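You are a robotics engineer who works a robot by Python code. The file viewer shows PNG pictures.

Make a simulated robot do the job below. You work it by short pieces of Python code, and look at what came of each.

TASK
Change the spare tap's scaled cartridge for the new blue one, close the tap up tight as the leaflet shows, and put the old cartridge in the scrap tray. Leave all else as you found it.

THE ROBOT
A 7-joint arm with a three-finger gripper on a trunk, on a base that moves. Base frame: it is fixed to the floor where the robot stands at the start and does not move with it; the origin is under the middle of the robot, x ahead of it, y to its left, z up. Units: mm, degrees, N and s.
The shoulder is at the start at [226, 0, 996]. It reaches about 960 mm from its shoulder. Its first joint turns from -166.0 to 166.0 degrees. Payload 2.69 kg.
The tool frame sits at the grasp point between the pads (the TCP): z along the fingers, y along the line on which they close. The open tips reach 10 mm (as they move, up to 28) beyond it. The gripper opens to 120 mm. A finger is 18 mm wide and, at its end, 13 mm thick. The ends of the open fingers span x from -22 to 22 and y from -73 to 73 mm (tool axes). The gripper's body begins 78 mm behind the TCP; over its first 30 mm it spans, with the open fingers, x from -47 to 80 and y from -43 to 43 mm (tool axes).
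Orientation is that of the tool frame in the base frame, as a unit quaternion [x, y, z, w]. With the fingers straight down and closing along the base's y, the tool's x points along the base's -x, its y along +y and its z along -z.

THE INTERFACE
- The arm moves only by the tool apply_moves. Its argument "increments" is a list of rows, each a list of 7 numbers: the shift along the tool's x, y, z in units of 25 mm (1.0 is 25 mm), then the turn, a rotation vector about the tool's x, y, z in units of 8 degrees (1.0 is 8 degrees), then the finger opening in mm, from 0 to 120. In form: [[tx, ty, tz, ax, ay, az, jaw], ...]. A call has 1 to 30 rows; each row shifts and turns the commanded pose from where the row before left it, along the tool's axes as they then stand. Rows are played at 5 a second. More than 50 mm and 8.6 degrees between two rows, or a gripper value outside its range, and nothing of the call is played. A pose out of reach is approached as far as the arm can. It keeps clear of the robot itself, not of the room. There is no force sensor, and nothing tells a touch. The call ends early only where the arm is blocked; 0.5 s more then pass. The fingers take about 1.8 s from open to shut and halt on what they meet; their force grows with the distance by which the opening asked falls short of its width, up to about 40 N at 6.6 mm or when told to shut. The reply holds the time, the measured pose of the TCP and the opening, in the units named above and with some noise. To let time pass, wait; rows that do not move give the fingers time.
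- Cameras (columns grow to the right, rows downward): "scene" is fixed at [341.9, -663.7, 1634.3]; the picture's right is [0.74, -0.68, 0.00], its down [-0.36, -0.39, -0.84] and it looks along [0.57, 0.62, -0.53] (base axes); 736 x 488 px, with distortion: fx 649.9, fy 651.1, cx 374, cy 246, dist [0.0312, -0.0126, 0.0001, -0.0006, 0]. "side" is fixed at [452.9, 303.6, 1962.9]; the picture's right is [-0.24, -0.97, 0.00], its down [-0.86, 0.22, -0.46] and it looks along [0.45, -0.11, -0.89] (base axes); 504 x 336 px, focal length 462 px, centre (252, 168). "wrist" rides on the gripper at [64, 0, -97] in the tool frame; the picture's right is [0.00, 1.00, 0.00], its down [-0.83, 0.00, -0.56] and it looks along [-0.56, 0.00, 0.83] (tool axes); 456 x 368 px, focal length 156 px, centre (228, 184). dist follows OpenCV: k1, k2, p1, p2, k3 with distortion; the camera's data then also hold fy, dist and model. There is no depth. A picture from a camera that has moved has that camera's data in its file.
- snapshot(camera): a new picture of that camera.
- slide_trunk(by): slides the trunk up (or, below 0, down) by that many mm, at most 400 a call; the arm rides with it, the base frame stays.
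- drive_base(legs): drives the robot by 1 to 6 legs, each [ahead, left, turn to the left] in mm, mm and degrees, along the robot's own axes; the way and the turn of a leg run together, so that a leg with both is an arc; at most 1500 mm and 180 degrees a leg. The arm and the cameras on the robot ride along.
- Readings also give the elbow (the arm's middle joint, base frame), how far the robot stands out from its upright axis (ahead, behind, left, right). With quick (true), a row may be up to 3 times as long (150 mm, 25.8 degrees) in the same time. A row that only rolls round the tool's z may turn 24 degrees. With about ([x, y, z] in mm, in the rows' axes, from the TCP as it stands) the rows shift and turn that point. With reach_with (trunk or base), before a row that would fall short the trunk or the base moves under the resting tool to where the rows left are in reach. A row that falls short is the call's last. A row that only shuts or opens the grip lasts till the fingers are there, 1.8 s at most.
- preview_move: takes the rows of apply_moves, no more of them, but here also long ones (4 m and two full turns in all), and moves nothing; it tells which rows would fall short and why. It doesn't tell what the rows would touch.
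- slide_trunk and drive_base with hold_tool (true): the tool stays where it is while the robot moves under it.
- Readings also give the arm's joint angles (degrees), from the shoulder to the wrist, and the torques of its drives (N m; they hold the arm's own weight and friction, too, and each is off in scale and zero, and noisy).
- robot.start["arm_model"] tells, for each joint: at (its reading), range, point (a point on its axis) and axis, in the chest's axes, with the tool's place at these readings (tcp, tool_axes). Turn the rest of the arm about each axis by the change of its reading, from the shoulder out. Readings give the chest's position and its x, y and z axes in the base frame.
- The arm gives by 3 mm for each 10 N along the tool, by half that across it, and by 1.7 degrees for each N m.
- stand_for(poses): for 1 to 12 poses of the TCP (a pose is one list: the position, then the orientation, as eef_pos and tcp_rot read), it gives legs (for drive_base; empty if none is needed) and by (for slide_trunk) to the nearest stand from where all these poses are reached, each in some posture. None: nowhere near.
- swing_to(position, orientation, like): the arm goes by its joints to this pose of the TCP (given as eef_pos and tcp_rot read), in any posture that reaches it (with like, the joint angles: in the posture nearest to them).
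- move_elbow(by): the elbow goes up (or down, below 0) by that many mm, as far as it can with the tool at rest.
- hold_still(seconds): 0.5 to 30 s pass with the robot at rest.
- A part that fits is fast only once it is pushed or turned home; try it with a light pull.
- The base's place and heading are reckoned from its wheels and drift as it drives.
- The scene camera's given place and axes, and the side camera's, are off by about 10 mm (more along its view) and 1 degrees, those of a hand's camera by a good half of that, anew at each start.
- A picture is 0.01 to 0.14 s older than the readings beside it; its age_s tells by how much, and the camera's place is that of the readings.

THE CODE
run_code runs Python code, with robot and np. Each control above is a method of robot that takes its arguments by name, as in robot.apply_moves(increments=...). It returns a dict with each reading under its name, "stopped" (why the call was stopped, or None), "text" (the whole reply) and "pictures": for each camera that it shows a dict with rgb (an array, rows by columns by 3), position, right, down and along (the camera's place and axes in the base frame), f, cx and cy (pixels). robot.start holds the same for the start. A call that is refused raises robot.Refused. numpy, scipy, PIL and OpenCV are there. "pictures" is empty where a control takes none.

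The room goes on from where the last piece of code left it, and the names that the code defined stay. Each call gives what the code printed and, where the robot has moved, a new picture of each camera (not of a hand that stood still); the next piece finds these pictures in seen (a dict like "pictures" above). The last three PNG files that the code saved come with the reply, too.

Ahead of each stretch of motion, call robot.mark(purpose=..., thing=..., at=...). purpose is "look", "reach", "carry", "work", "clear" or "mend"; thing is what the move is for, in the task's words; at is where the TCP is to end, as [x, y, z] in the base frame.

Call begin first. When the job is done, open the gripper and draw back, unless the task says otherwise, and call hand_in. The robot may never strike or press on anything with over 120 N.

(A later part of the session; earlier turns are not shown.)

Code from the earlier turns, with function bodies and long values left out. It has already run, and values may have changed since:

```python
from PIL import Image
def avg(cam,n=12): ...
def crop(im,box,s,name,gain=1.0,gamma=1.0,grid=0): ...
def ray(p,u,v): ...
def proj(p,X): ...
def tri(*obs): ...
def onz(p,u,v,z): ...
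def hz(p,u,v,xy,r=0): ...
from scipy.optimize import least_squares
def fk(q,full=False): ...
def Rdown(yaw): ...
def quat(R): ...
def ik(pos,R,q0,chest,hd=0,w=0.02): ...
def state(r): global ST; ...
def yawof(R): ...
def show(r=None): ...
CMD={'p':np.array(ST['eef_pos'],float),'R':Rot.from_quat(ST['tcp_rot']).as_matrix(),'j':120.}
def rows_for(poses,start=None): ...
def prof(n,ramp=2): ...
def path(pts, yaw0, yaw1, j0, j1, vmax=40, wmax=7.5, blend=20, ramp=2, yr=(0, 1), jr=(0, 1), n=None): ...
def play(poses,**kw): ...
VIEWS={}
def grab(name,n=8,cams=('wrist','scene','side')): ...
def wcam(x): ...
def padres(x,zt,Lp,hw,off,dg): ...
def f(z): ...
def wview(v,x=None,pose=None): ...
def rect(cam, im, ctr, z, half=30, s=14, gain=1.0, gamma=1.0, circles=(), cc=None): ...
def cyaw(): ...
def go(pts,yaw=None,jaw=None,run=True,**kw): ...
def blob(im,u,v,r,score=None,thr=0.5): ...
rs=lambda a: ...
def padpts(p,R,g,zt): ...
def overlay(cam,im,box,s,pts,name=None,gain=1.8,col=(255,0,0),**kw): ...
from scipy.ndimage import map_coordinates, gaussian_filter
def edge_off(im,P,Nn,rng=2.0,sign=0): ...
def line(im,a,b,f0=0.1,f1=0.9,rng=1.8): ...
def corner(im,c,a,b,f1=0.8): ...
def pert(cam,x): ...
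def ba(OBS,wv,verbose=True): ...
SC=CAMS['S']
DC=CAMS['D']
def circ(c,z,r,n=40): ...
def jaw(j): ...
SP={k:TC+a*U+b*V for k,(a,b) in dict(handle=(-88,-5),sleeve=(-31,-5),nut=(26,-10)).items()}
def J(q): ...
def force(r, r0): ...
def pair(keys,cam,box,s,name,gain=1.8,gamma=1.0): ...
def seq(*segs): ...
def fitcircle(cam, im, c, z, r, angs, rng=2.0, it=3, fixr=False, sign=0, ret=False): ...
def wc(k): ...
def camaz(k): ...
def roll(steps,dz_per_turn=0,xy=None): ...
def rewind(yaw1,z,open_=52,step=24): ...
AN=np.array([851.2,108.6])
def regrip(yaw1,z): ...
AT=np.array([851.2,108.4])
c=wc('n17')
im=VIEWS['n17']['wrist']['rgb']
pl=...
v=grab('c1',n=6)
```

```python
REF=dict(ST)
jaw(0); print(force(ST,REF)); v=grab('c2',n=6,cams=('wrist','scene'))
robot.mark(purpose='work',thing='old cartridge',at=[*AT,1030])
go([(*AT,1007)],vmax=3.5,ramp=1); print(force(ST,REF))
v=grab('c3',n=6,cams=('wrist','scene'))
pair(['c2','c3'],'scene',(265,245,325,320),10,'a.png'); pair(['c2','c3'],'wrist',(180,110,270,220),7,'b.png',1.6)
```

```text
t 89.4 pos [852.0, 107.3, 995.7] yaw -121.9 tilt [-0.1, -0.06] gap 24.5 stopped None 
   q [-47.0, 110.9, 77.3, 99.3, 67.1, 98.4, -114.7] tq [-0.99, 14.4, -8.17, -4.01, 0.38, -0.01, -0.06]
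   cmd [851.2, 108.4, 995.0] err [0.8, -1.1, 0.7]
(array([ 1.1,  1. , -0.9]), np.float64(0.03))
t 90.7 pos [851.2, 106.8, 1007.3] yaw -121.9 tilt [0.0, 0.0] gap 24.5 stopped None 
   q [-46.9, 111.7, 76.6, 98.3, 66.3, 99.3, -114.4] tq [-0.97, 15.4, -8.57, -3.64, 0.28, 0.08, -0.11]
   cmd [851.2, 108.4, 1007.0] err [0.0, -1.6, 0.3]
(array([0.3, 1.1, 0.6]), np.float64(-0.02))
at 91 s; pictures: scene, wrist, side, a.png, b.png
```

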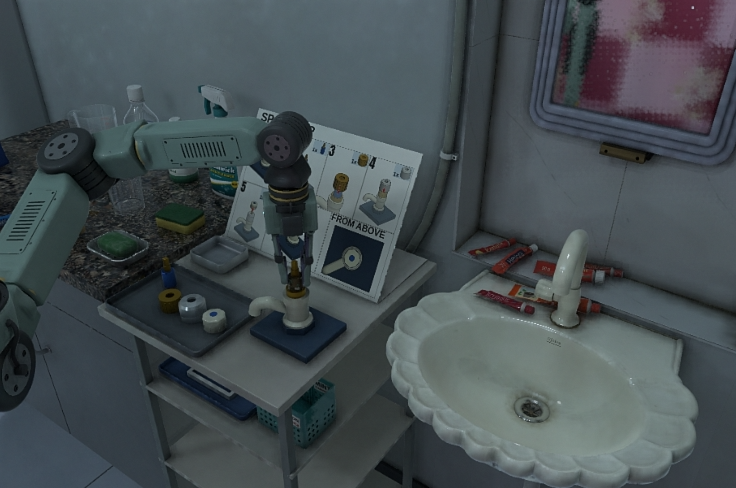

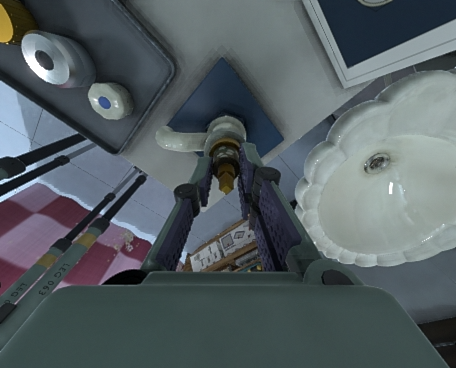

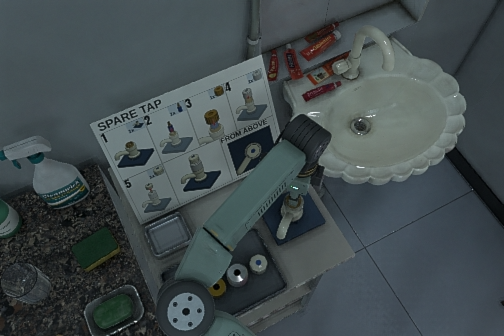

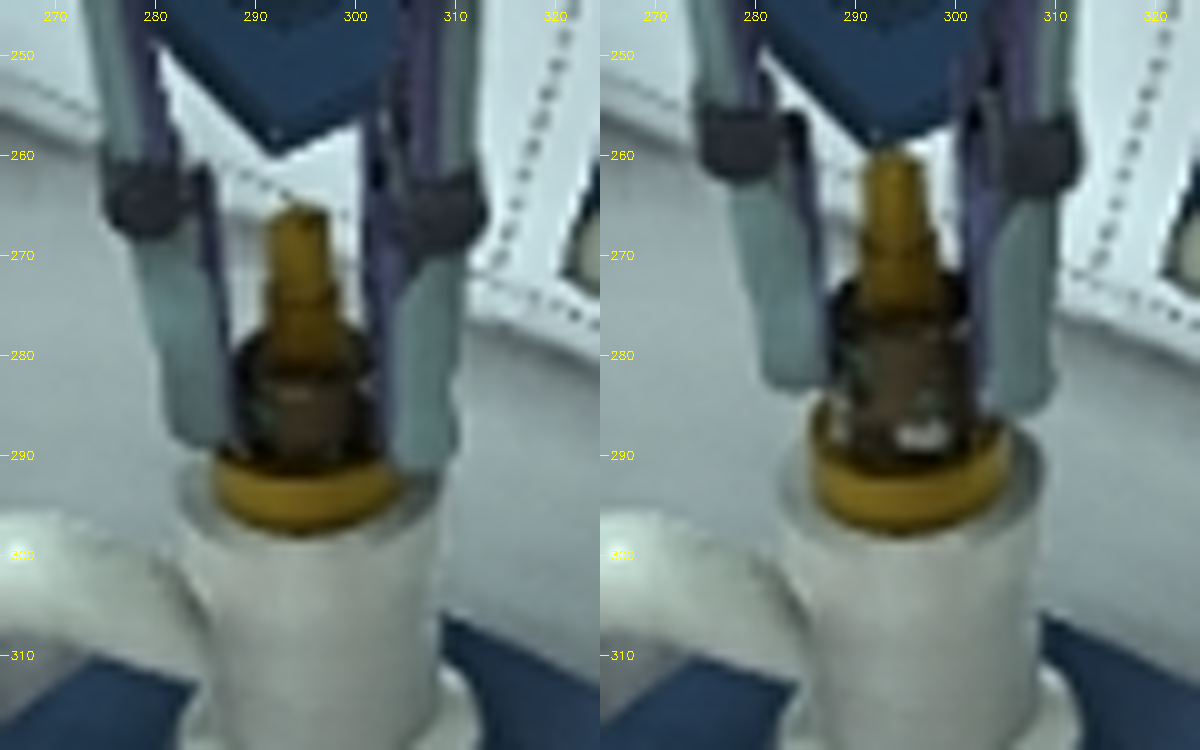

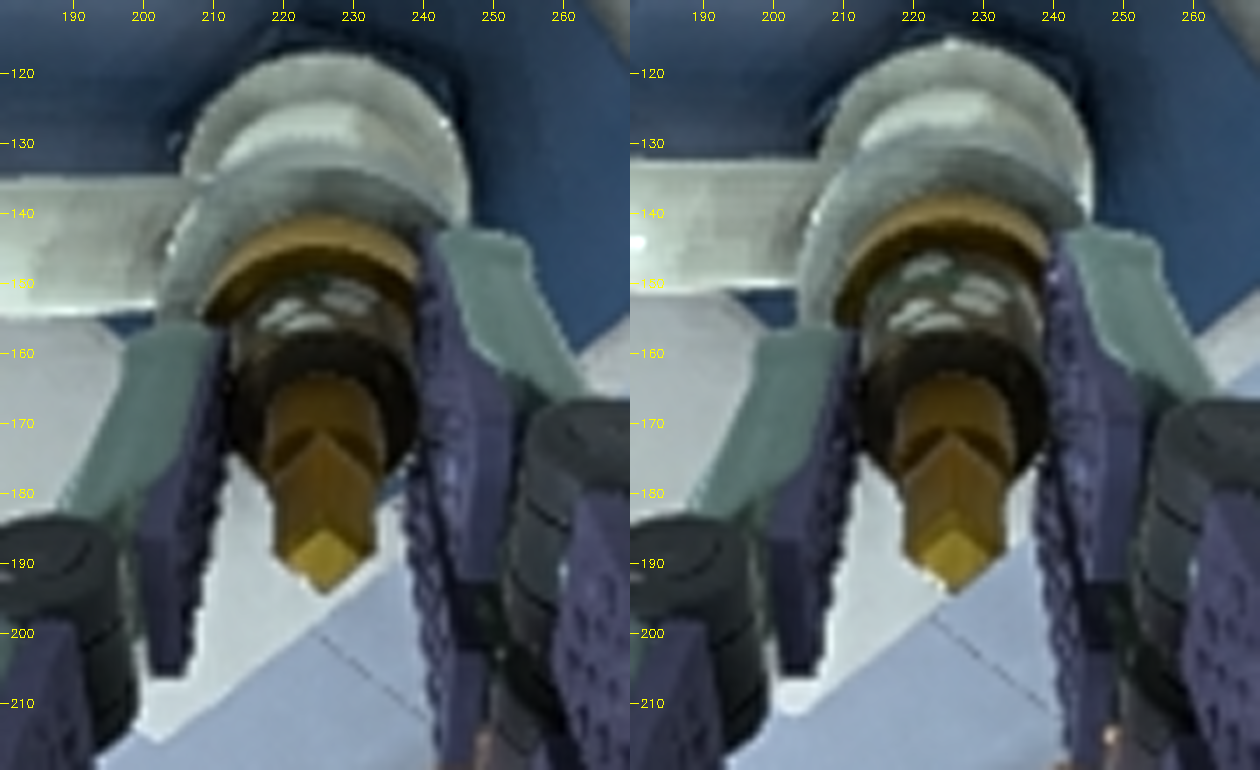

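```python
cs=[tri((SC,*a),(DC,*b))[0] for a,b in [((190,252),(156.5,256)),((220,266),(192,239)),((247.5,247),(178,211.5)),((217,235),(144.5,227))]]
print(np.array(cs)); SCR=np.mean(cs,0)[:2]; print(SCR)
robot.mark(purpose='carry',thing='old cartridge',at=[*SCR,916])
pl=[(np.array([*AT,z]),Rdown(238),0) for z in (1012,1020)]
pl+=path([(*AT,1020),(*AT,1050),(*SCR,1020),(*SCR,922)],238,238,0,0,blend=50,vmax=38,ramp=2)
print(len(pl),robot.preview_move(increments=rows_for(pl))['text'])
play(pl); v=grab('c4',n=8)
crop(v['wrist']['rgb'],(130,70,326,240),6,'a.png',1.6,grid=10)
crop(v['scene']['rgb'],(180,205,330,320),7,'b.png',1.9,grid=10)
crop(v['side']['rgb'],(265,185,320,245),14,'c.png',1.7,grid=10)
```

```text
[[822.95 452.12 879.66]
 [842.41 361.29 881.97]
 [921.54 381.79 884.44]
 [900.37 469.55 883.28]]
[871.82 416.19]
15 every row is in reach
t 94.1 pos [871.3, 414.9, 920.7] yaw -121.9 tilt [0.0, 0.0] gap 24.5 stopped None 
   q [-71.7, 101.5, 83.3, 87.6, 78.9, 97.2, -75.6] tq [-0.3, 18.38, -9.22, -2.18, 0.0, 0.0, -0.09]
   cmd [871.82, 416.19, 922.0] err [-0.52, -1.29, -1.3]
at 94 s; pictures: scene, wrist, side, a.png, b.png, c.png
```

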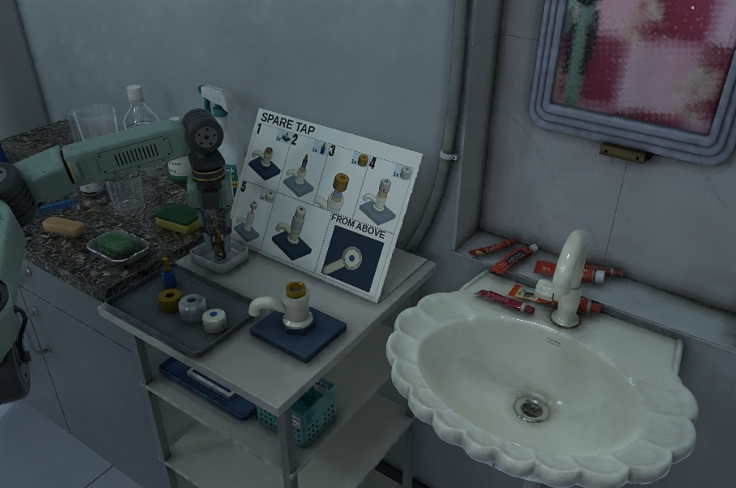

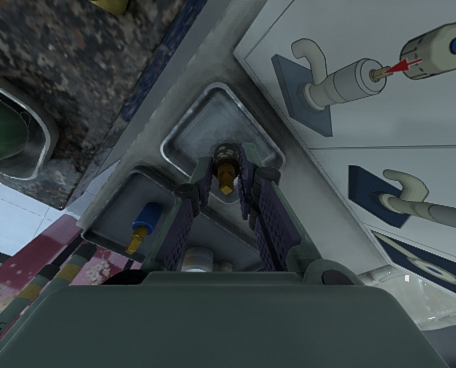

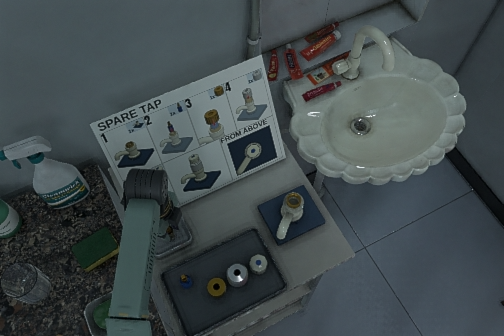

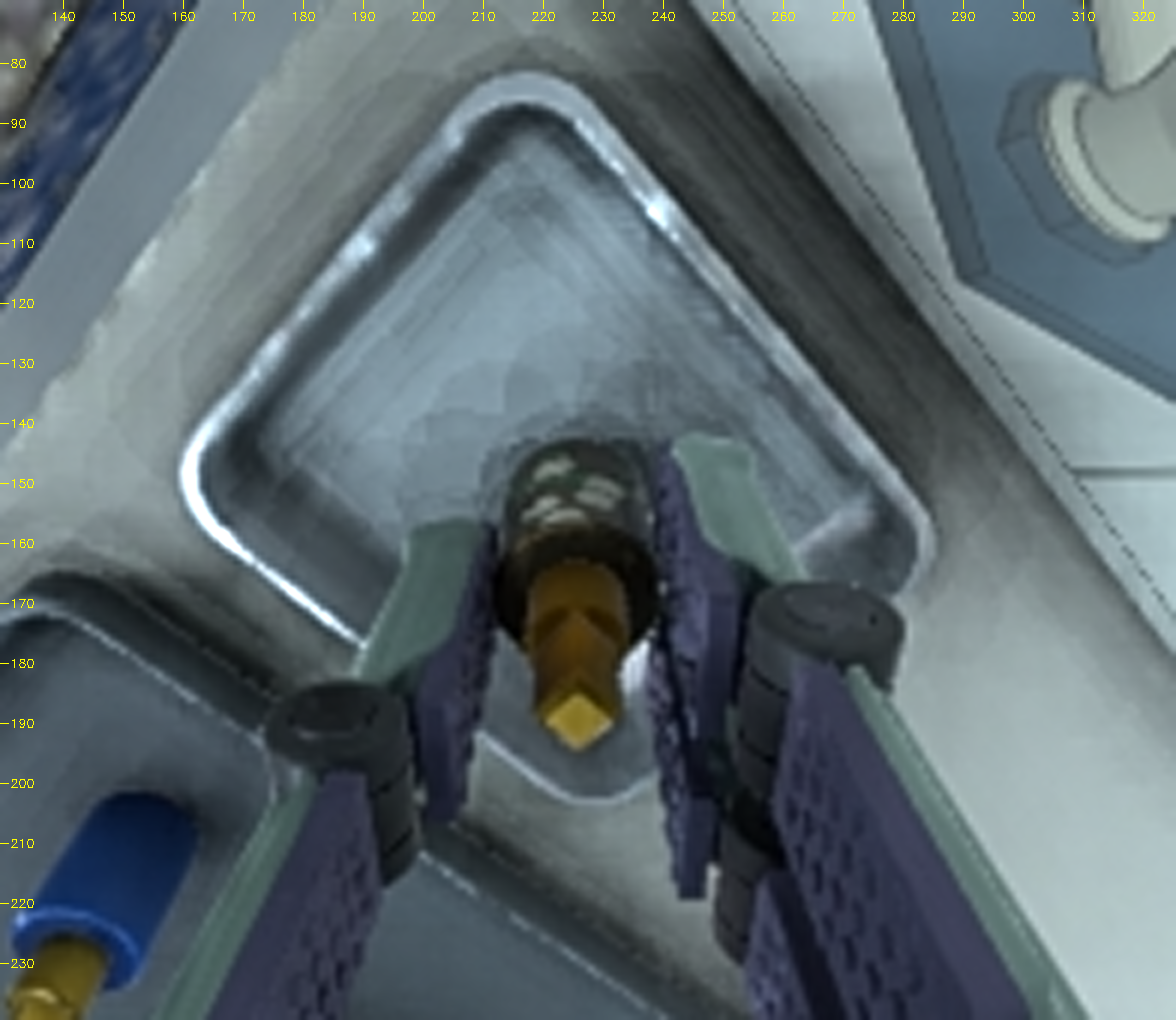

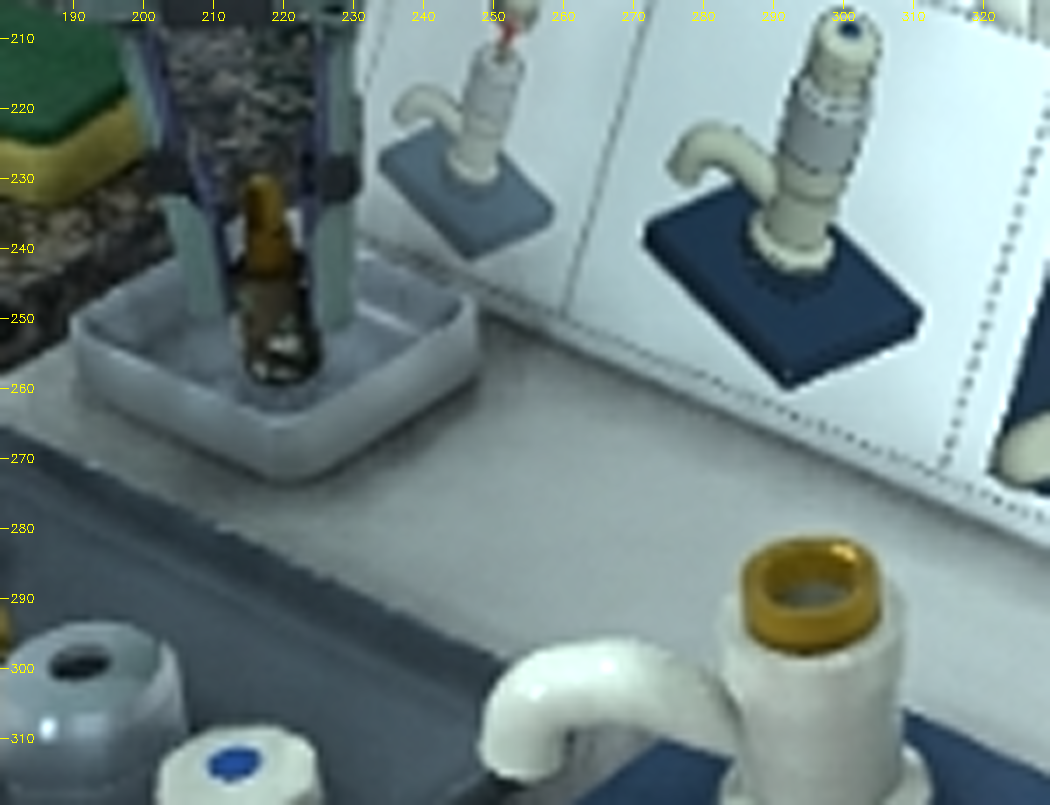

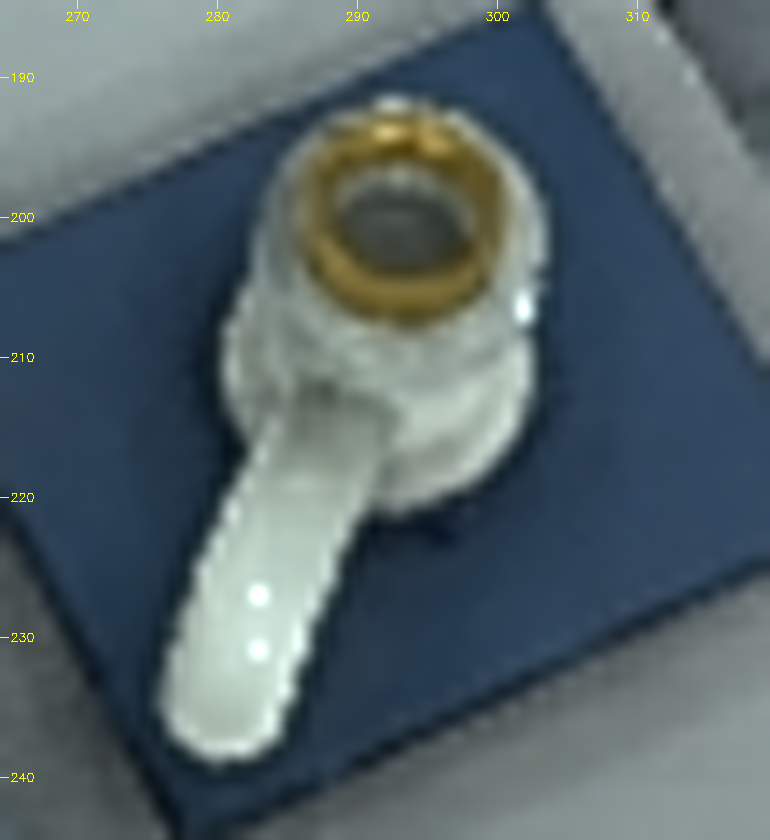

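```python
REF=dict(ST)
go([(*SCR,915)],vmax=3,ramp=1); print(force(ST,REF)); v=grab('c5',n=4,cams=('wrist','scene'))
# the new cartridge from two hand pictures
print(tri((wc('n17'),336.6,105.3),(wc('c4'),130.5,250.5)))
crop(VIEWS['c4']['wrist']['rgb'],(115,195,175,265),12,'a.png',2.2,grid=10)
```

```text
t 95.0 pos [872.0, 415.5, 917.1] yaw -121.8 tilt [0.1, 0.06] gap 24.5 stopped None 
   q [-71.7, 101.2, 83.5, 87.6, 79.2, 96.8, -75.5] tq [-0.16, 16.22, -7.48, -1.46, 0.17, -0.21, -0.12]
   cmd [871.82, 416.19, 915.0] err [0.18, -0.69, 2.1]
(array([ 1. ,  0.1, -5.4]), np.float64(-0.03))
(array([746.97, 398.  , 927.94]), [0.8, 0.8])
at 95 s; pictures: scene, wrist, side, a.png
```

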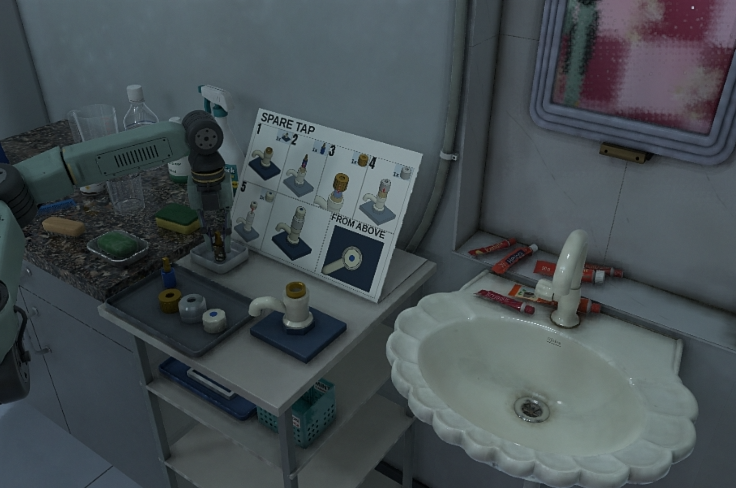

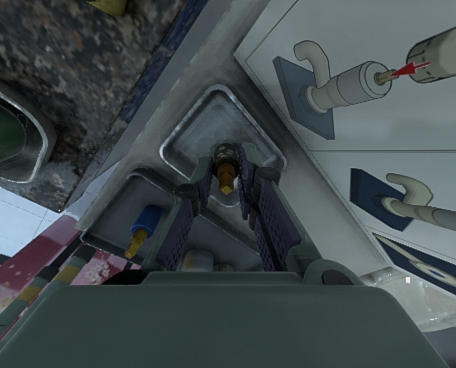

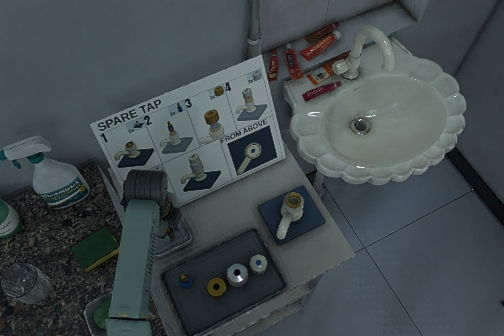

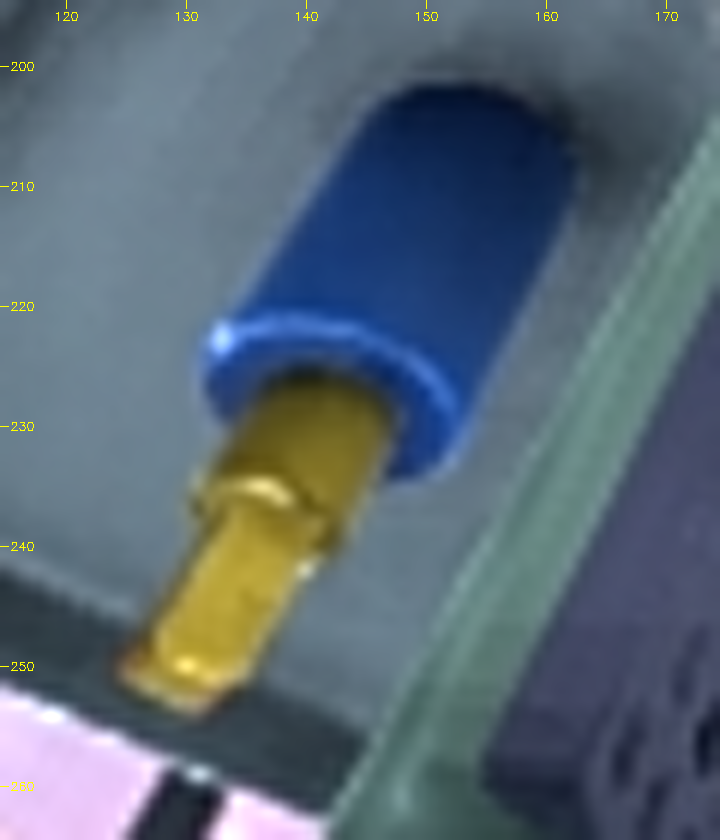

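```python
NC=np.array([747.0,397.8])
robot.mark(purpose='clear',thing='old cartridge',at=[*SCR,970])
jaw(42)
robot.mark(purpose='reach',thing='new blue cartridge',at=[*NC,916])
go([(*SCR,988),(*NC,988),(*NC,916.3)],blend=28,vmax=26,ramp=2)
v=grab('c6',n=6)
pair(['c1','c6'],'wrist',(180,110,270,220),7,'a.png',1.8)
crop(v['scene']['rgb'],(135,215,255,320),8,'b.png',1.9,grid=10)
```

```text
t 95.8 pos [872.1, 414.9, 915.7] yaw -121.8 tilt [0.1, 0.06] gap 42.2 stopped None 
   q [-71.8, 101.0, 83.6, 87.8, 79.3, 96.6, -75.6] tq [-0.34, 18.18, -9.16, -1.99, 0.0, -0.04, -0.05]
   cmd [871.82, 416.19, 915.0] err [0.28, -1.29, 0.7]
t 98.6 pos [746.8, 397.3, 915.5] yaw -121.9 tilt [-0.04, -0.16] gap 42.2 stopped None 
   q [-90.6, 101.2, 78.7, 113.5, 75.2, 95.7, -83.2] tq [-0.94, 13.74, -8.43, -2.22, 0.11, -0.13, -0.04]
   cmd [747.0, 397.8, 916.3] err [-0.2, -0.5, -0.8]
at 99 s; pictures: scene, wrist, side, a.png, b.png
```

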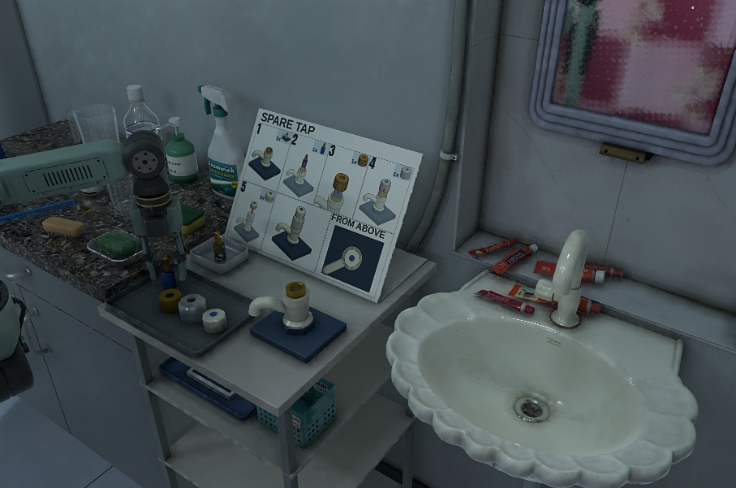

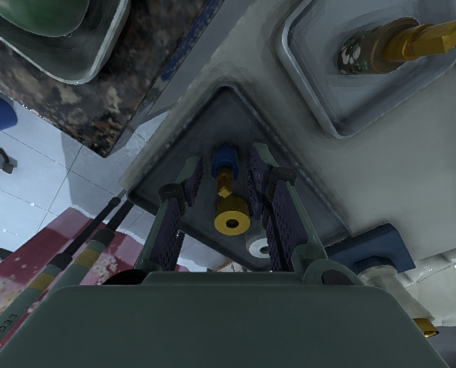

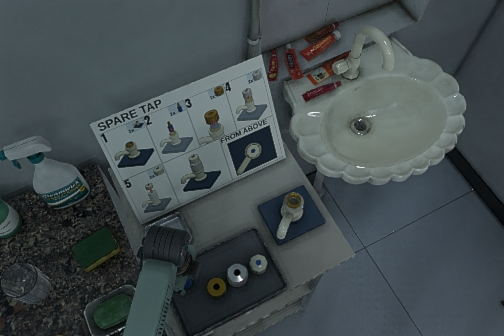

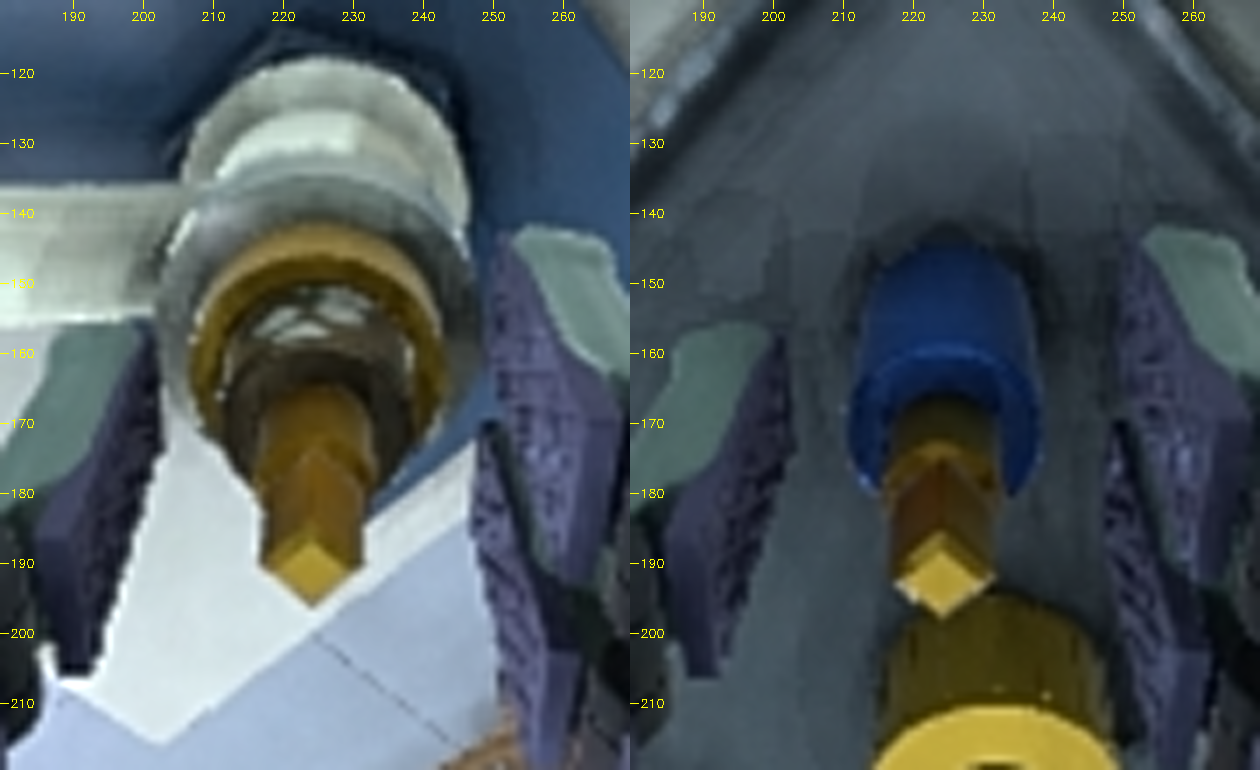

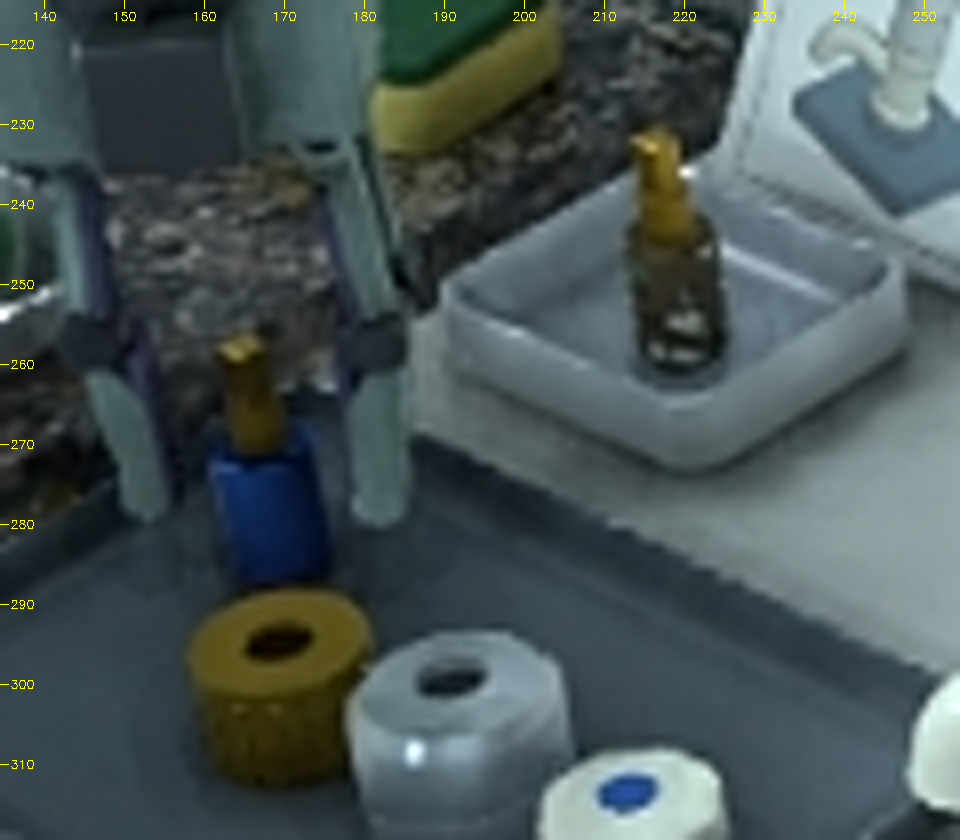

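```python
NC2=NC+np.array([-1.7,-1.3])
play([(np.array([*NC2,916.3]),Rdown(238),34),(np.array([*NC2,916.3]),Rdown(238),0)])
v=grab('c7',n=4,cams=('wrist',))
robot.mark(purpose='carry',thing='new blue cartridge',at=[*AT,995])
go([(*NC2,1030),(*AT,1052),(*AT,1020)],blend=45,vmax=36,ramp=3)
v=grab('c8',n=8,cams=('wrist','scene'))
pair(['c3','c7','c8'],'wrist',(195,105,255,205),7,'a.png',1.8)
pair(['c3','c8'],'scene',(265,240,325,320),10,'b.png',1.9)
for k in ('c1','c2','c3','c8'):
    c=wc(k); im=VIEWS[k]['wrist']['rgb']; R=VIEWS[k]['cmd'][1]
    x,e=fitcircle(c,im,AT,894.5,27.3,camaz(k)+np.r_[-60:61:3],fixr=True,sign=-1); y,e2=fitcircle(c,im,AT,952,16.8,camaz(k)+np.r_[-65:66:3],fixr=True)
    print(k,x,y,'tool',R[:2,:2].T@(x[:2]-AT),R[:2,:2].T@(y[:2]-AT),round(e,2),round(e2,2))
```

```text
t 99.7 pos [744.9, 397.0, 916.8] yaw -121.9 tilt [-0.04, -0.16] gap 24.7 stopped None 
   q [-90.7, 101.2, 78.5, 113.8, 75.0, 95.8, -83.4] tq [-0.43, 14.06, -8.59, -2.67, 0.13, -0.11, -0.06]
   cmd [745.3, 396.5, 916.3] err [-0.4, 0.5, 0.5]
t 103.2 pos [849.8, 107.2, 1019.1] yaw -121.9 tilt [-0.04, -0.16] gap 24.7 stopped None 
   q [-47.5, 115.8, 78.0, 97.0, 62.6, 97.6, -112.6] tq [-0.92, 14.51, -8.33, -4.14, 0.11, -0.13, -0.1]
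   cmd [851.2, 108.4, 1020.0] err [-1.4, -1.2, -0.9]
c1 [851.52 109.13  27.3 ] [851.79 108.57  16.8 ] tool [ 0.78 -0.12] [0.46 0.41] 0.11 0.22
c2 [852.22 109.85  27.3 ] [849.63 107.09  16.8 ] tool [1.77 0.1 ] [-1.94 -0.64] 0.11 0.14
c3 [852.18 109.37  27.3 ] [849.81 106.6   16.8 ] tool [1.34 0.32] [-2.26 -0.22] 0.11 0.21
c8 [852.56 110.61  27.3 ] [850.87 107.61  16.8 ] tool [ 2.6  -0.02] [-0.84  0.14] 0.13 0.1
at 103 s; pictures: scene, wrist, side, a.png, b.png
```

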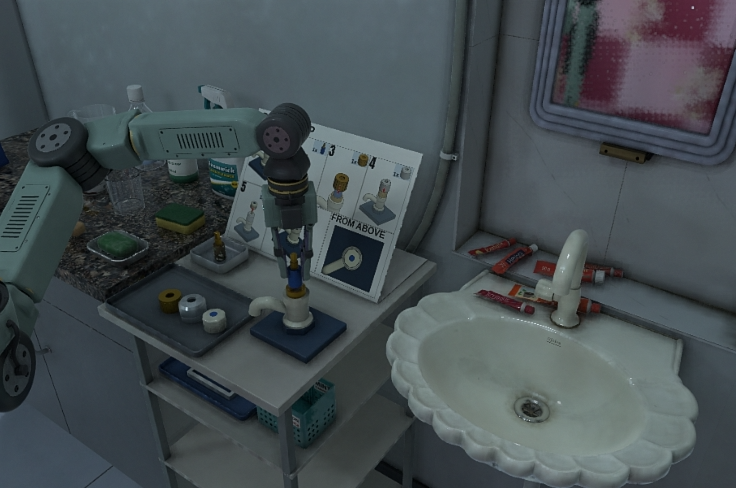

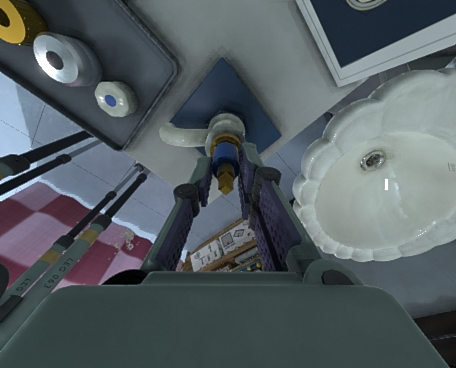

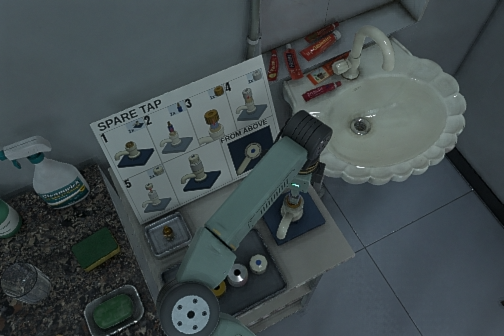

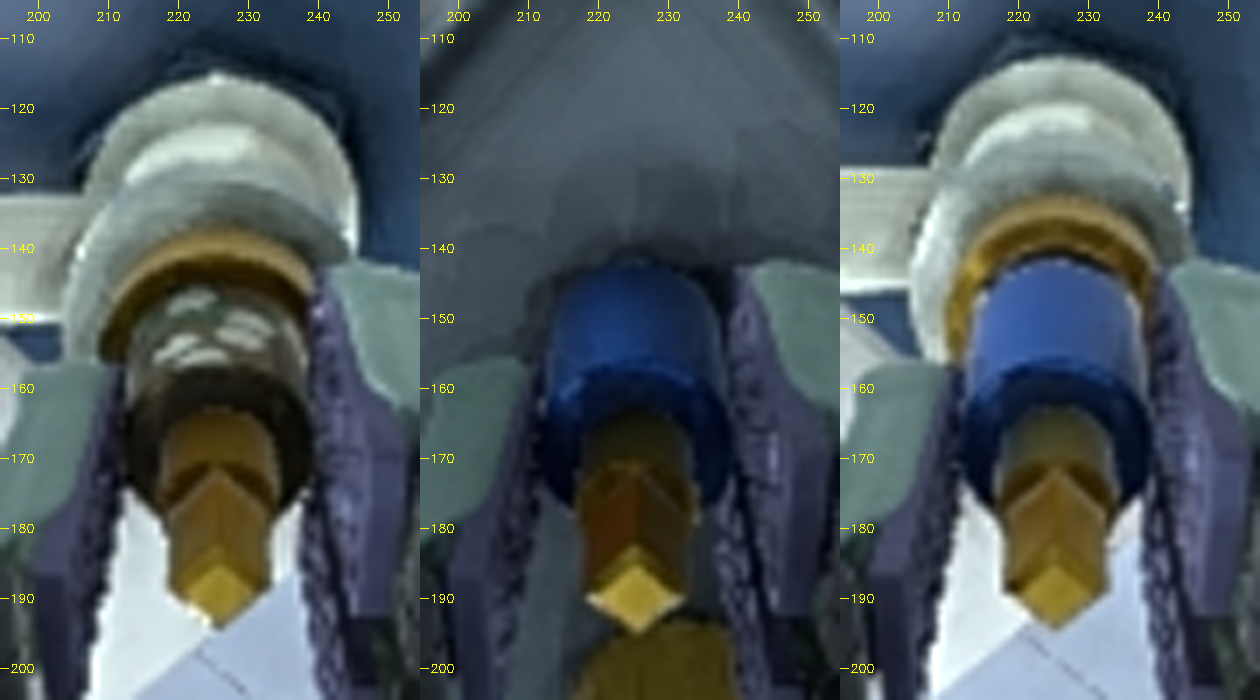

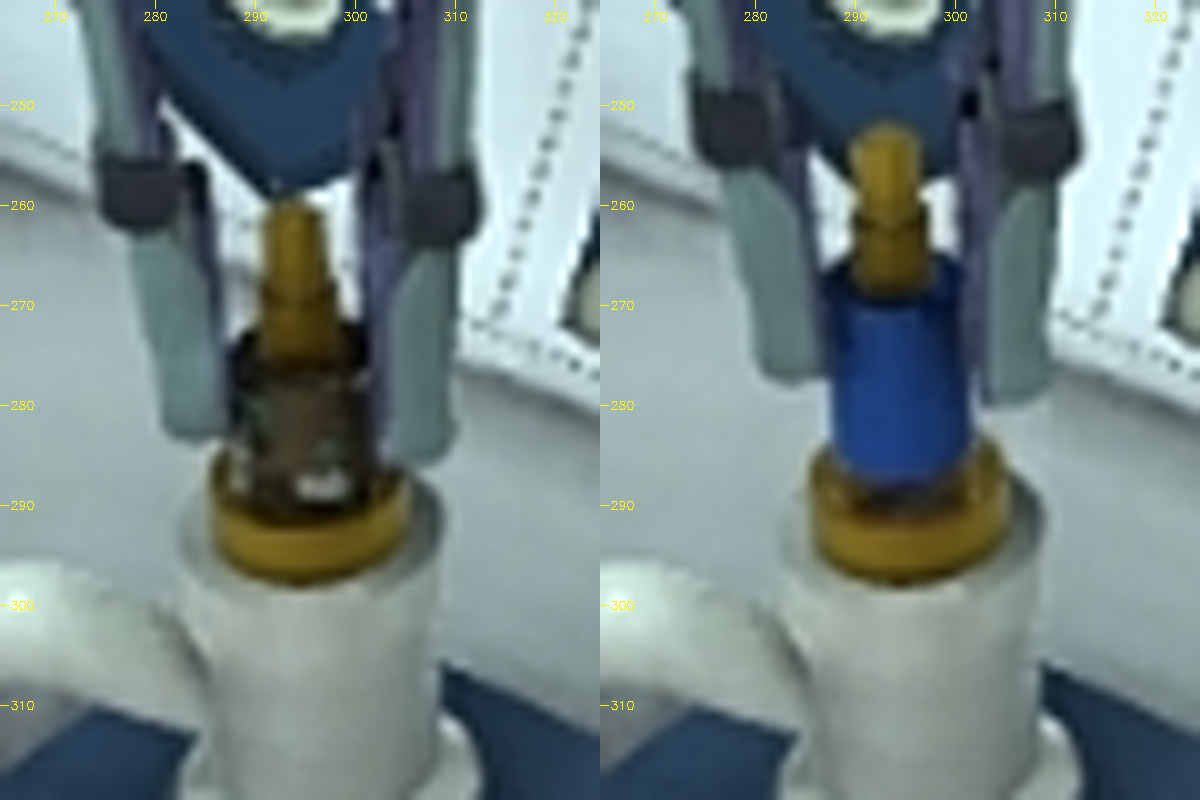

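```python
REF=dict(ST); AI=AT+1.1*np.array([0.53,0.85])
robot.mark(purpose='work',thing='new blue cartridge',at=[*AI,994])
play([(np.array([*AI,z]),Rdown(238),0) for z in (1018,1015.5,1013,1010.5,1008)]); F=force(ST,REF); print(F)
if F[0][2]>-5:
    play([(np.array([*AI,z]),Rdown(238),0) for z in (1005,1001.5,998,995.5,993.5)]); F=force(ST,REF); print(F)
v=grab('c9',n=6,cams=('wrist','scene'))
pair(['c2','c9'],'wrist',(195,105,255,205),7,'a.png',1.8)
pair(['c2','c9'],'scene',(265,240,325,320),10,'b.png',1.9)
```

```text
t 104.3 pos [850.0, 108.0, 1012.7] yaw -122.1 tilt [0.21, -0.15] gap 24.7 stopped None 
   q [-47.6, 115.3, 78.6, 97.7, 63.1, 96.8, -112.6] tq [-1.34, 11.49, -3.98, -3.61, 1.1, -0.03, -0.07]
   cmd [851.78, 109.34, 1008.0] err [-1.78, -1.34, 4.7]
(array([  3.1,   2.2, -10.9]), np.float64(0.03))
at 104 s; pictures: scene, wrist, side, a.png, b.png
```

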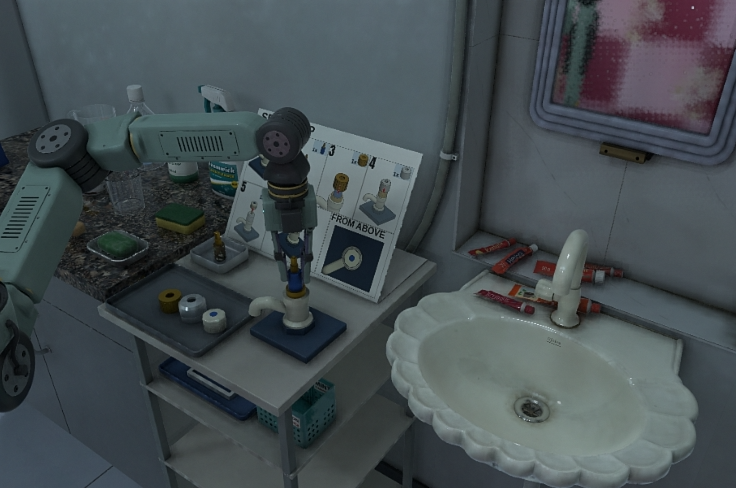

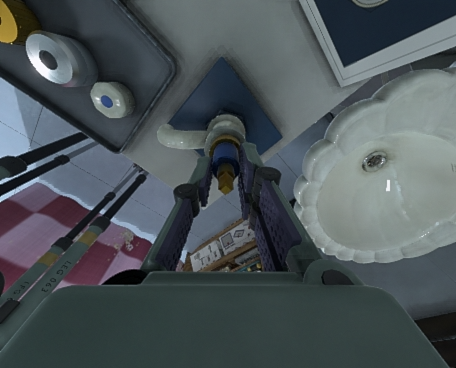

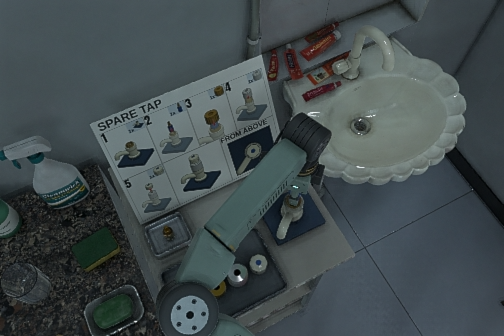

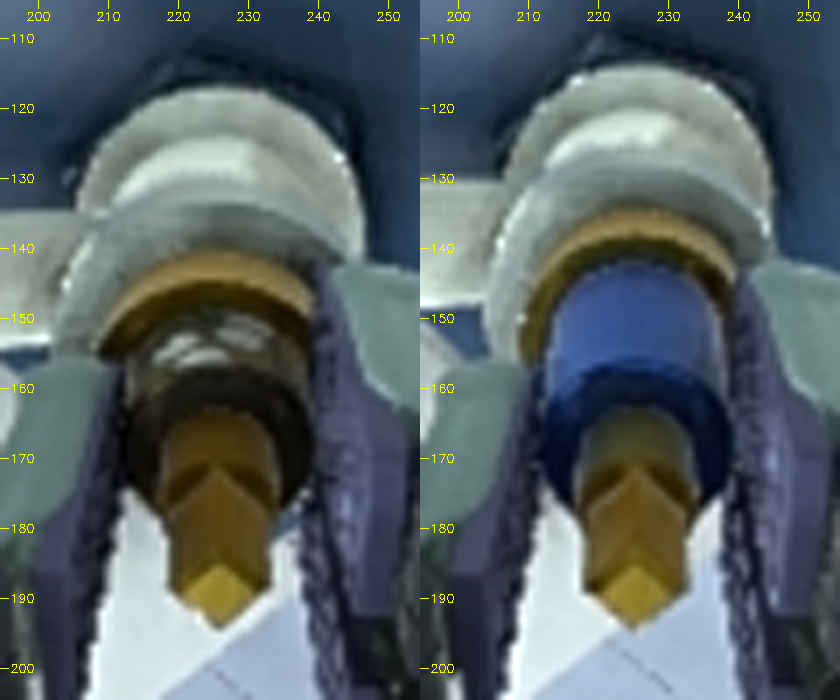

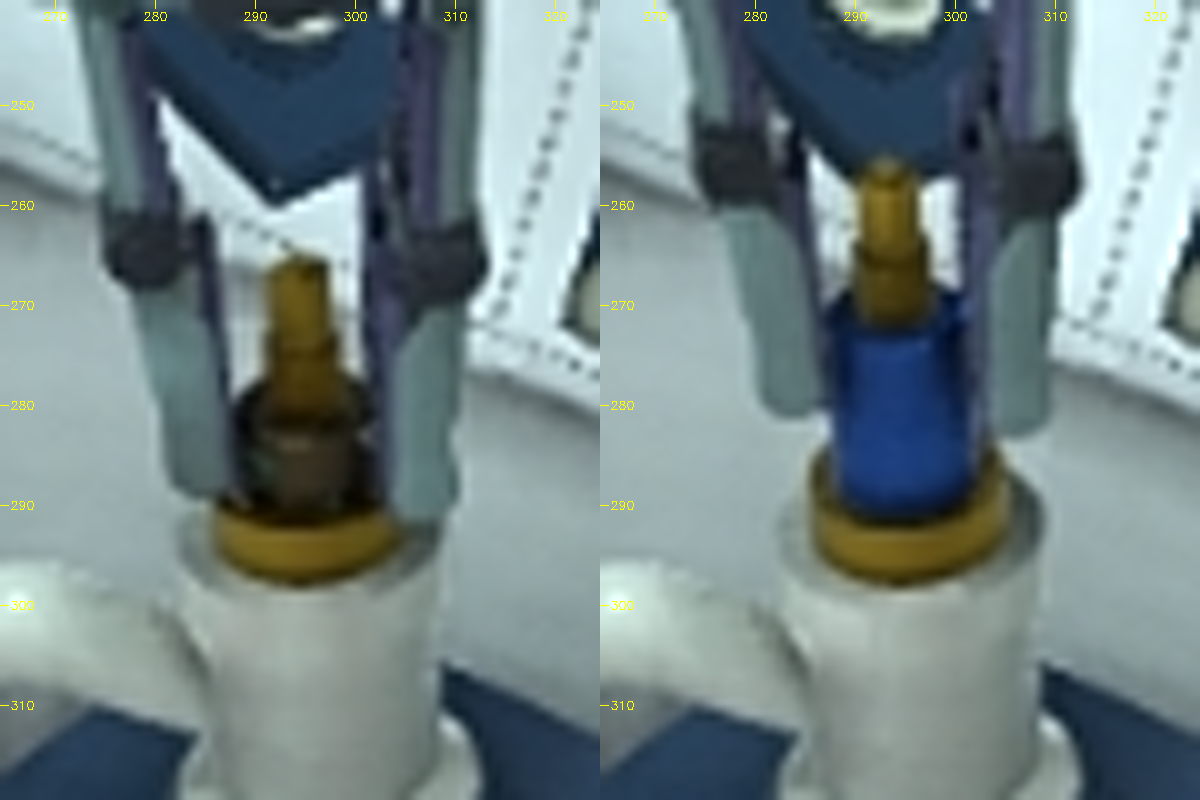

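```python
def toolcam(zt):
    # hand camera in a frame with the TCP at (0,0,zt), yaw 180 (tool x along +x)
    return wview(None,pose=(np.array([0,0,zt]),Rdown(180)))
def offs(k,zt=None,feats=((894.5,27.3,60,-1),(952,23.6,60,0),(952,16.8,60,0),(963.3,16.8,75,0))):
    zt=VIEWS[k]['st']['eef_pos'][2] if zt is None else zt; c=toolcam(zt); im=VIEWS[k]['wrist']['rgb']; out=[]
    for z,r,a,sg in feats:
        x,e=fitcircle(c,im,(0.5,0),z,r,np.r_[-a:a+1:3],fixr=True,sign=sg,rng=1.5); out.append((x[0].round(2),-x[1].round(2)))
    return np.array(out)
for k in ('c1','c2','c3','c8','c9'): print(k,VIEWS[k]['st']['eef_pos'][2],offs(k).tolist())
ims=[]
for k in ('c2','c3','c8','c9'):
    zt=VIEWS[k]['st']['eef_pos'][2]; ims.append(rect(toolcam(zt),VIEWS[k]['wrist']['rgb'],(0,0),963.3,half=26,s=11,gain=2.0,circles=(12.3,16.8)))
Image.fromarray(np.vstack([np.hstack(ims[:2]),np.hstack(ims[2:])])).save('a.png')
Image.fromarray(np.hstack([crop(VIEWS[k]['scene']['rgb'],(282,272,308,302),16,None,2.2,grid=5) for k in ('c3','c9','c5')])).save('b.png')
```

```text
c1 994.4 [[0.88, -0.12], [0.98, -0.66], [0.64, 0.41], [0.91, -0.36]]
c2 995.7 [[1.65, 0.11], [1.58, -0.02], [1.11, 1.39], [1.67, -0.29]]
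c3 1007.3 [[1.29, 0.32], [1.46, -0.25], [0.11, 2.25], [1.16, -0.1]]
c8 1019.1 [[2.72, -0.04], [-0.58, 2.73], [-0.61, 0.12], [2.62, -0.12]]
c9 1012.7 [[2.47, -0.04], [2.01, 0.2], [-1.2, -0.08], [2.14, -0.15]]
at 104 s; pictures: a.png, b.png
```

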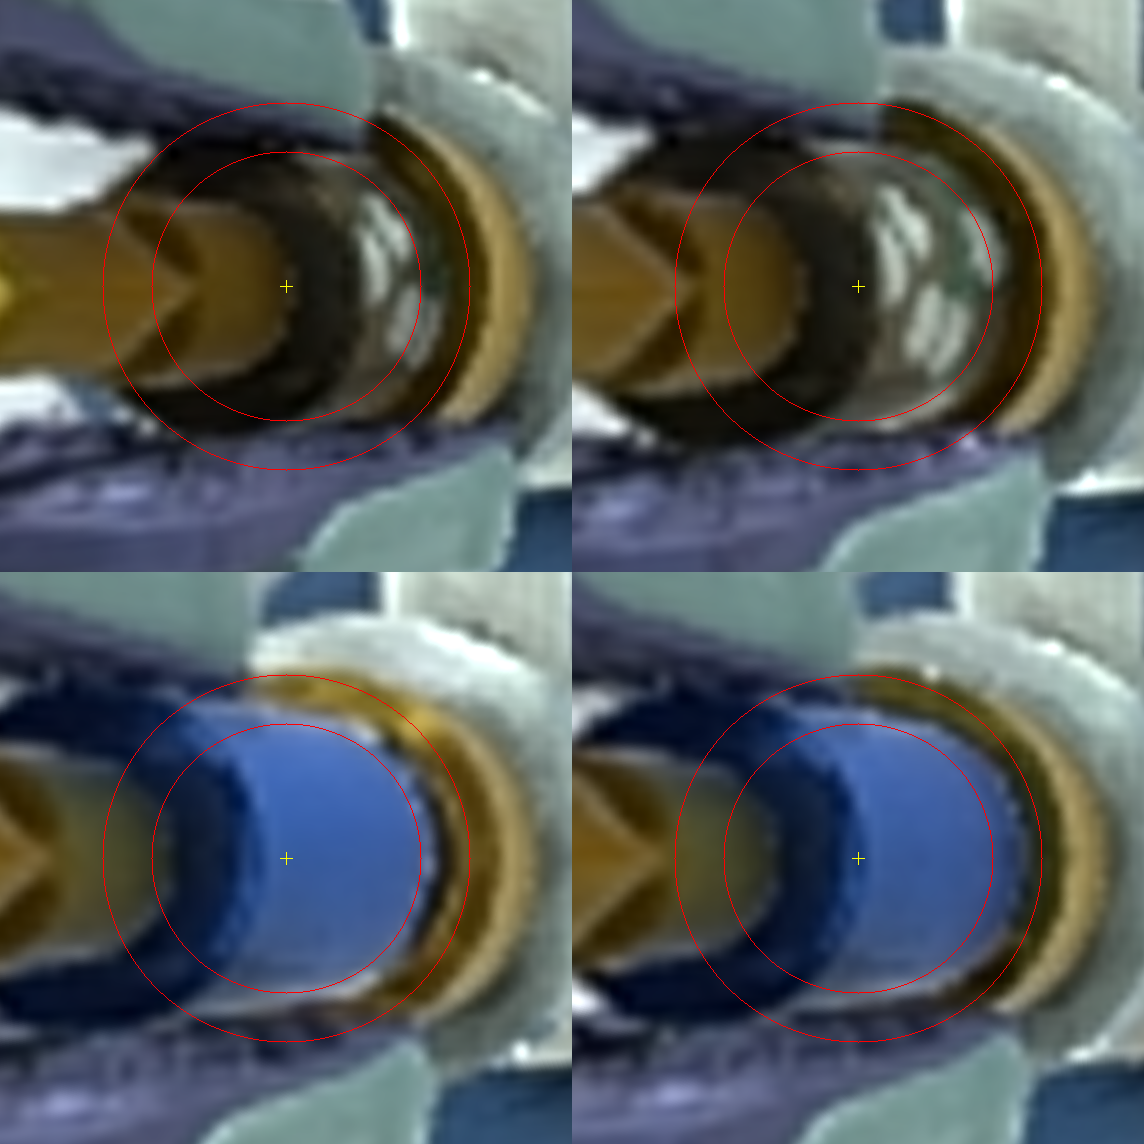

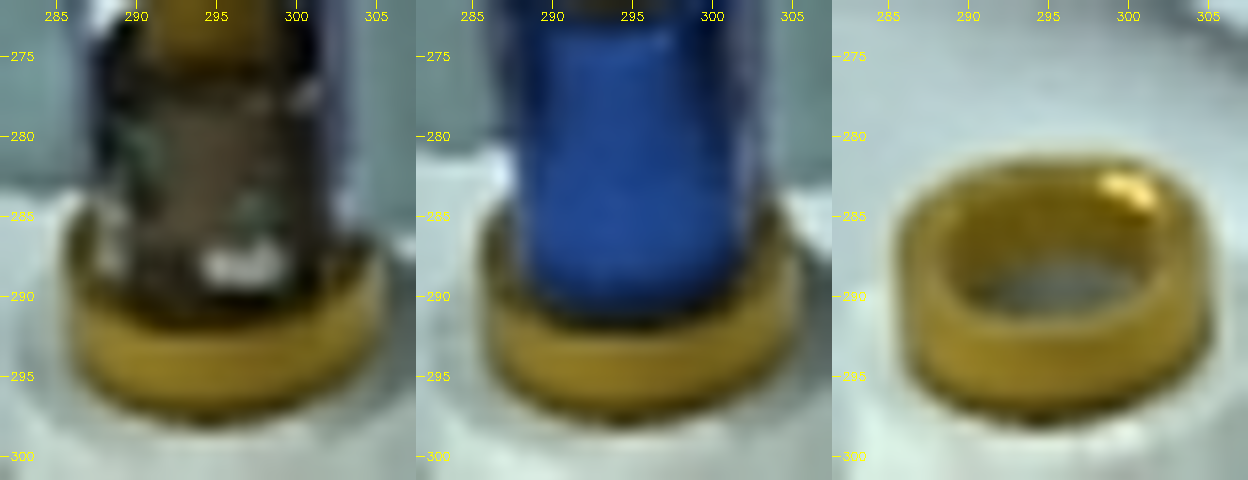

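```python
def shift(imA,imB,box,guess,mask=None):
    x0,y0,x1,y1=box; Y,X=np.mgrid[y0:y1,x0:x1].astype(float); A=gaussian_filter(imA,(0.6,0.6,0))[y0:y1,x0:x1]; B=gaussian_filter(imB,(0.6,0.6,0))
    def f(z):
        b=np.stack([map_coordinates(B[...,k],[Y+z[1],X+z[0]],order=3,mode='nearest') for k in range(3)],-1); return (b*z[2]-A).ravel()
    return least_squares(f,[*guess,1],loss='cauchy',f_scale=3,diff_step=None).x[:2]
A=VIEWS['c3']['scene']['rgb']
pz=(proj(SC,[851,108,1101])-proj(SC,[851,108,1100]))[0]; px=(proj(SC,[851.53,108.85,1100])-proj(SC,[851,108,1100]))[0]; py=(proj(SC,[851.85,107.47,1100])-proj(SC,[851,108,1100]))[0]; print(pz,px,py)
for k,dz in (('c2',-12),('c8',12),('c9',5)):
    B=VIEWS[k]['scene']['rgb']
    print(k,[shift(A,B,b,(pz*dz)) for b in ((276,254,283,263),(304,255,311,264),(274,196,304,226))])
pair(['c3','c9'],'scene',(255,170,330,300),7,'a.png',1.9)
```

```text
[-0.04 -0.53] [-0.04 -0.3 ] [ 0.61 -0.05]
c2 [array([0.61, 5.63]), array([0.72, 5.47]), array([0.72, 6.26])]
c8 [array([-0.98, -6.69]), array([-0.07, -6.57]), array([-0.73, -7.58])]
c9 [array([-0.83, -2.98]), array([-0.34, -3.12]), array([-0.76, -3.6 ])]
at 104 s; pictures: a.png
```

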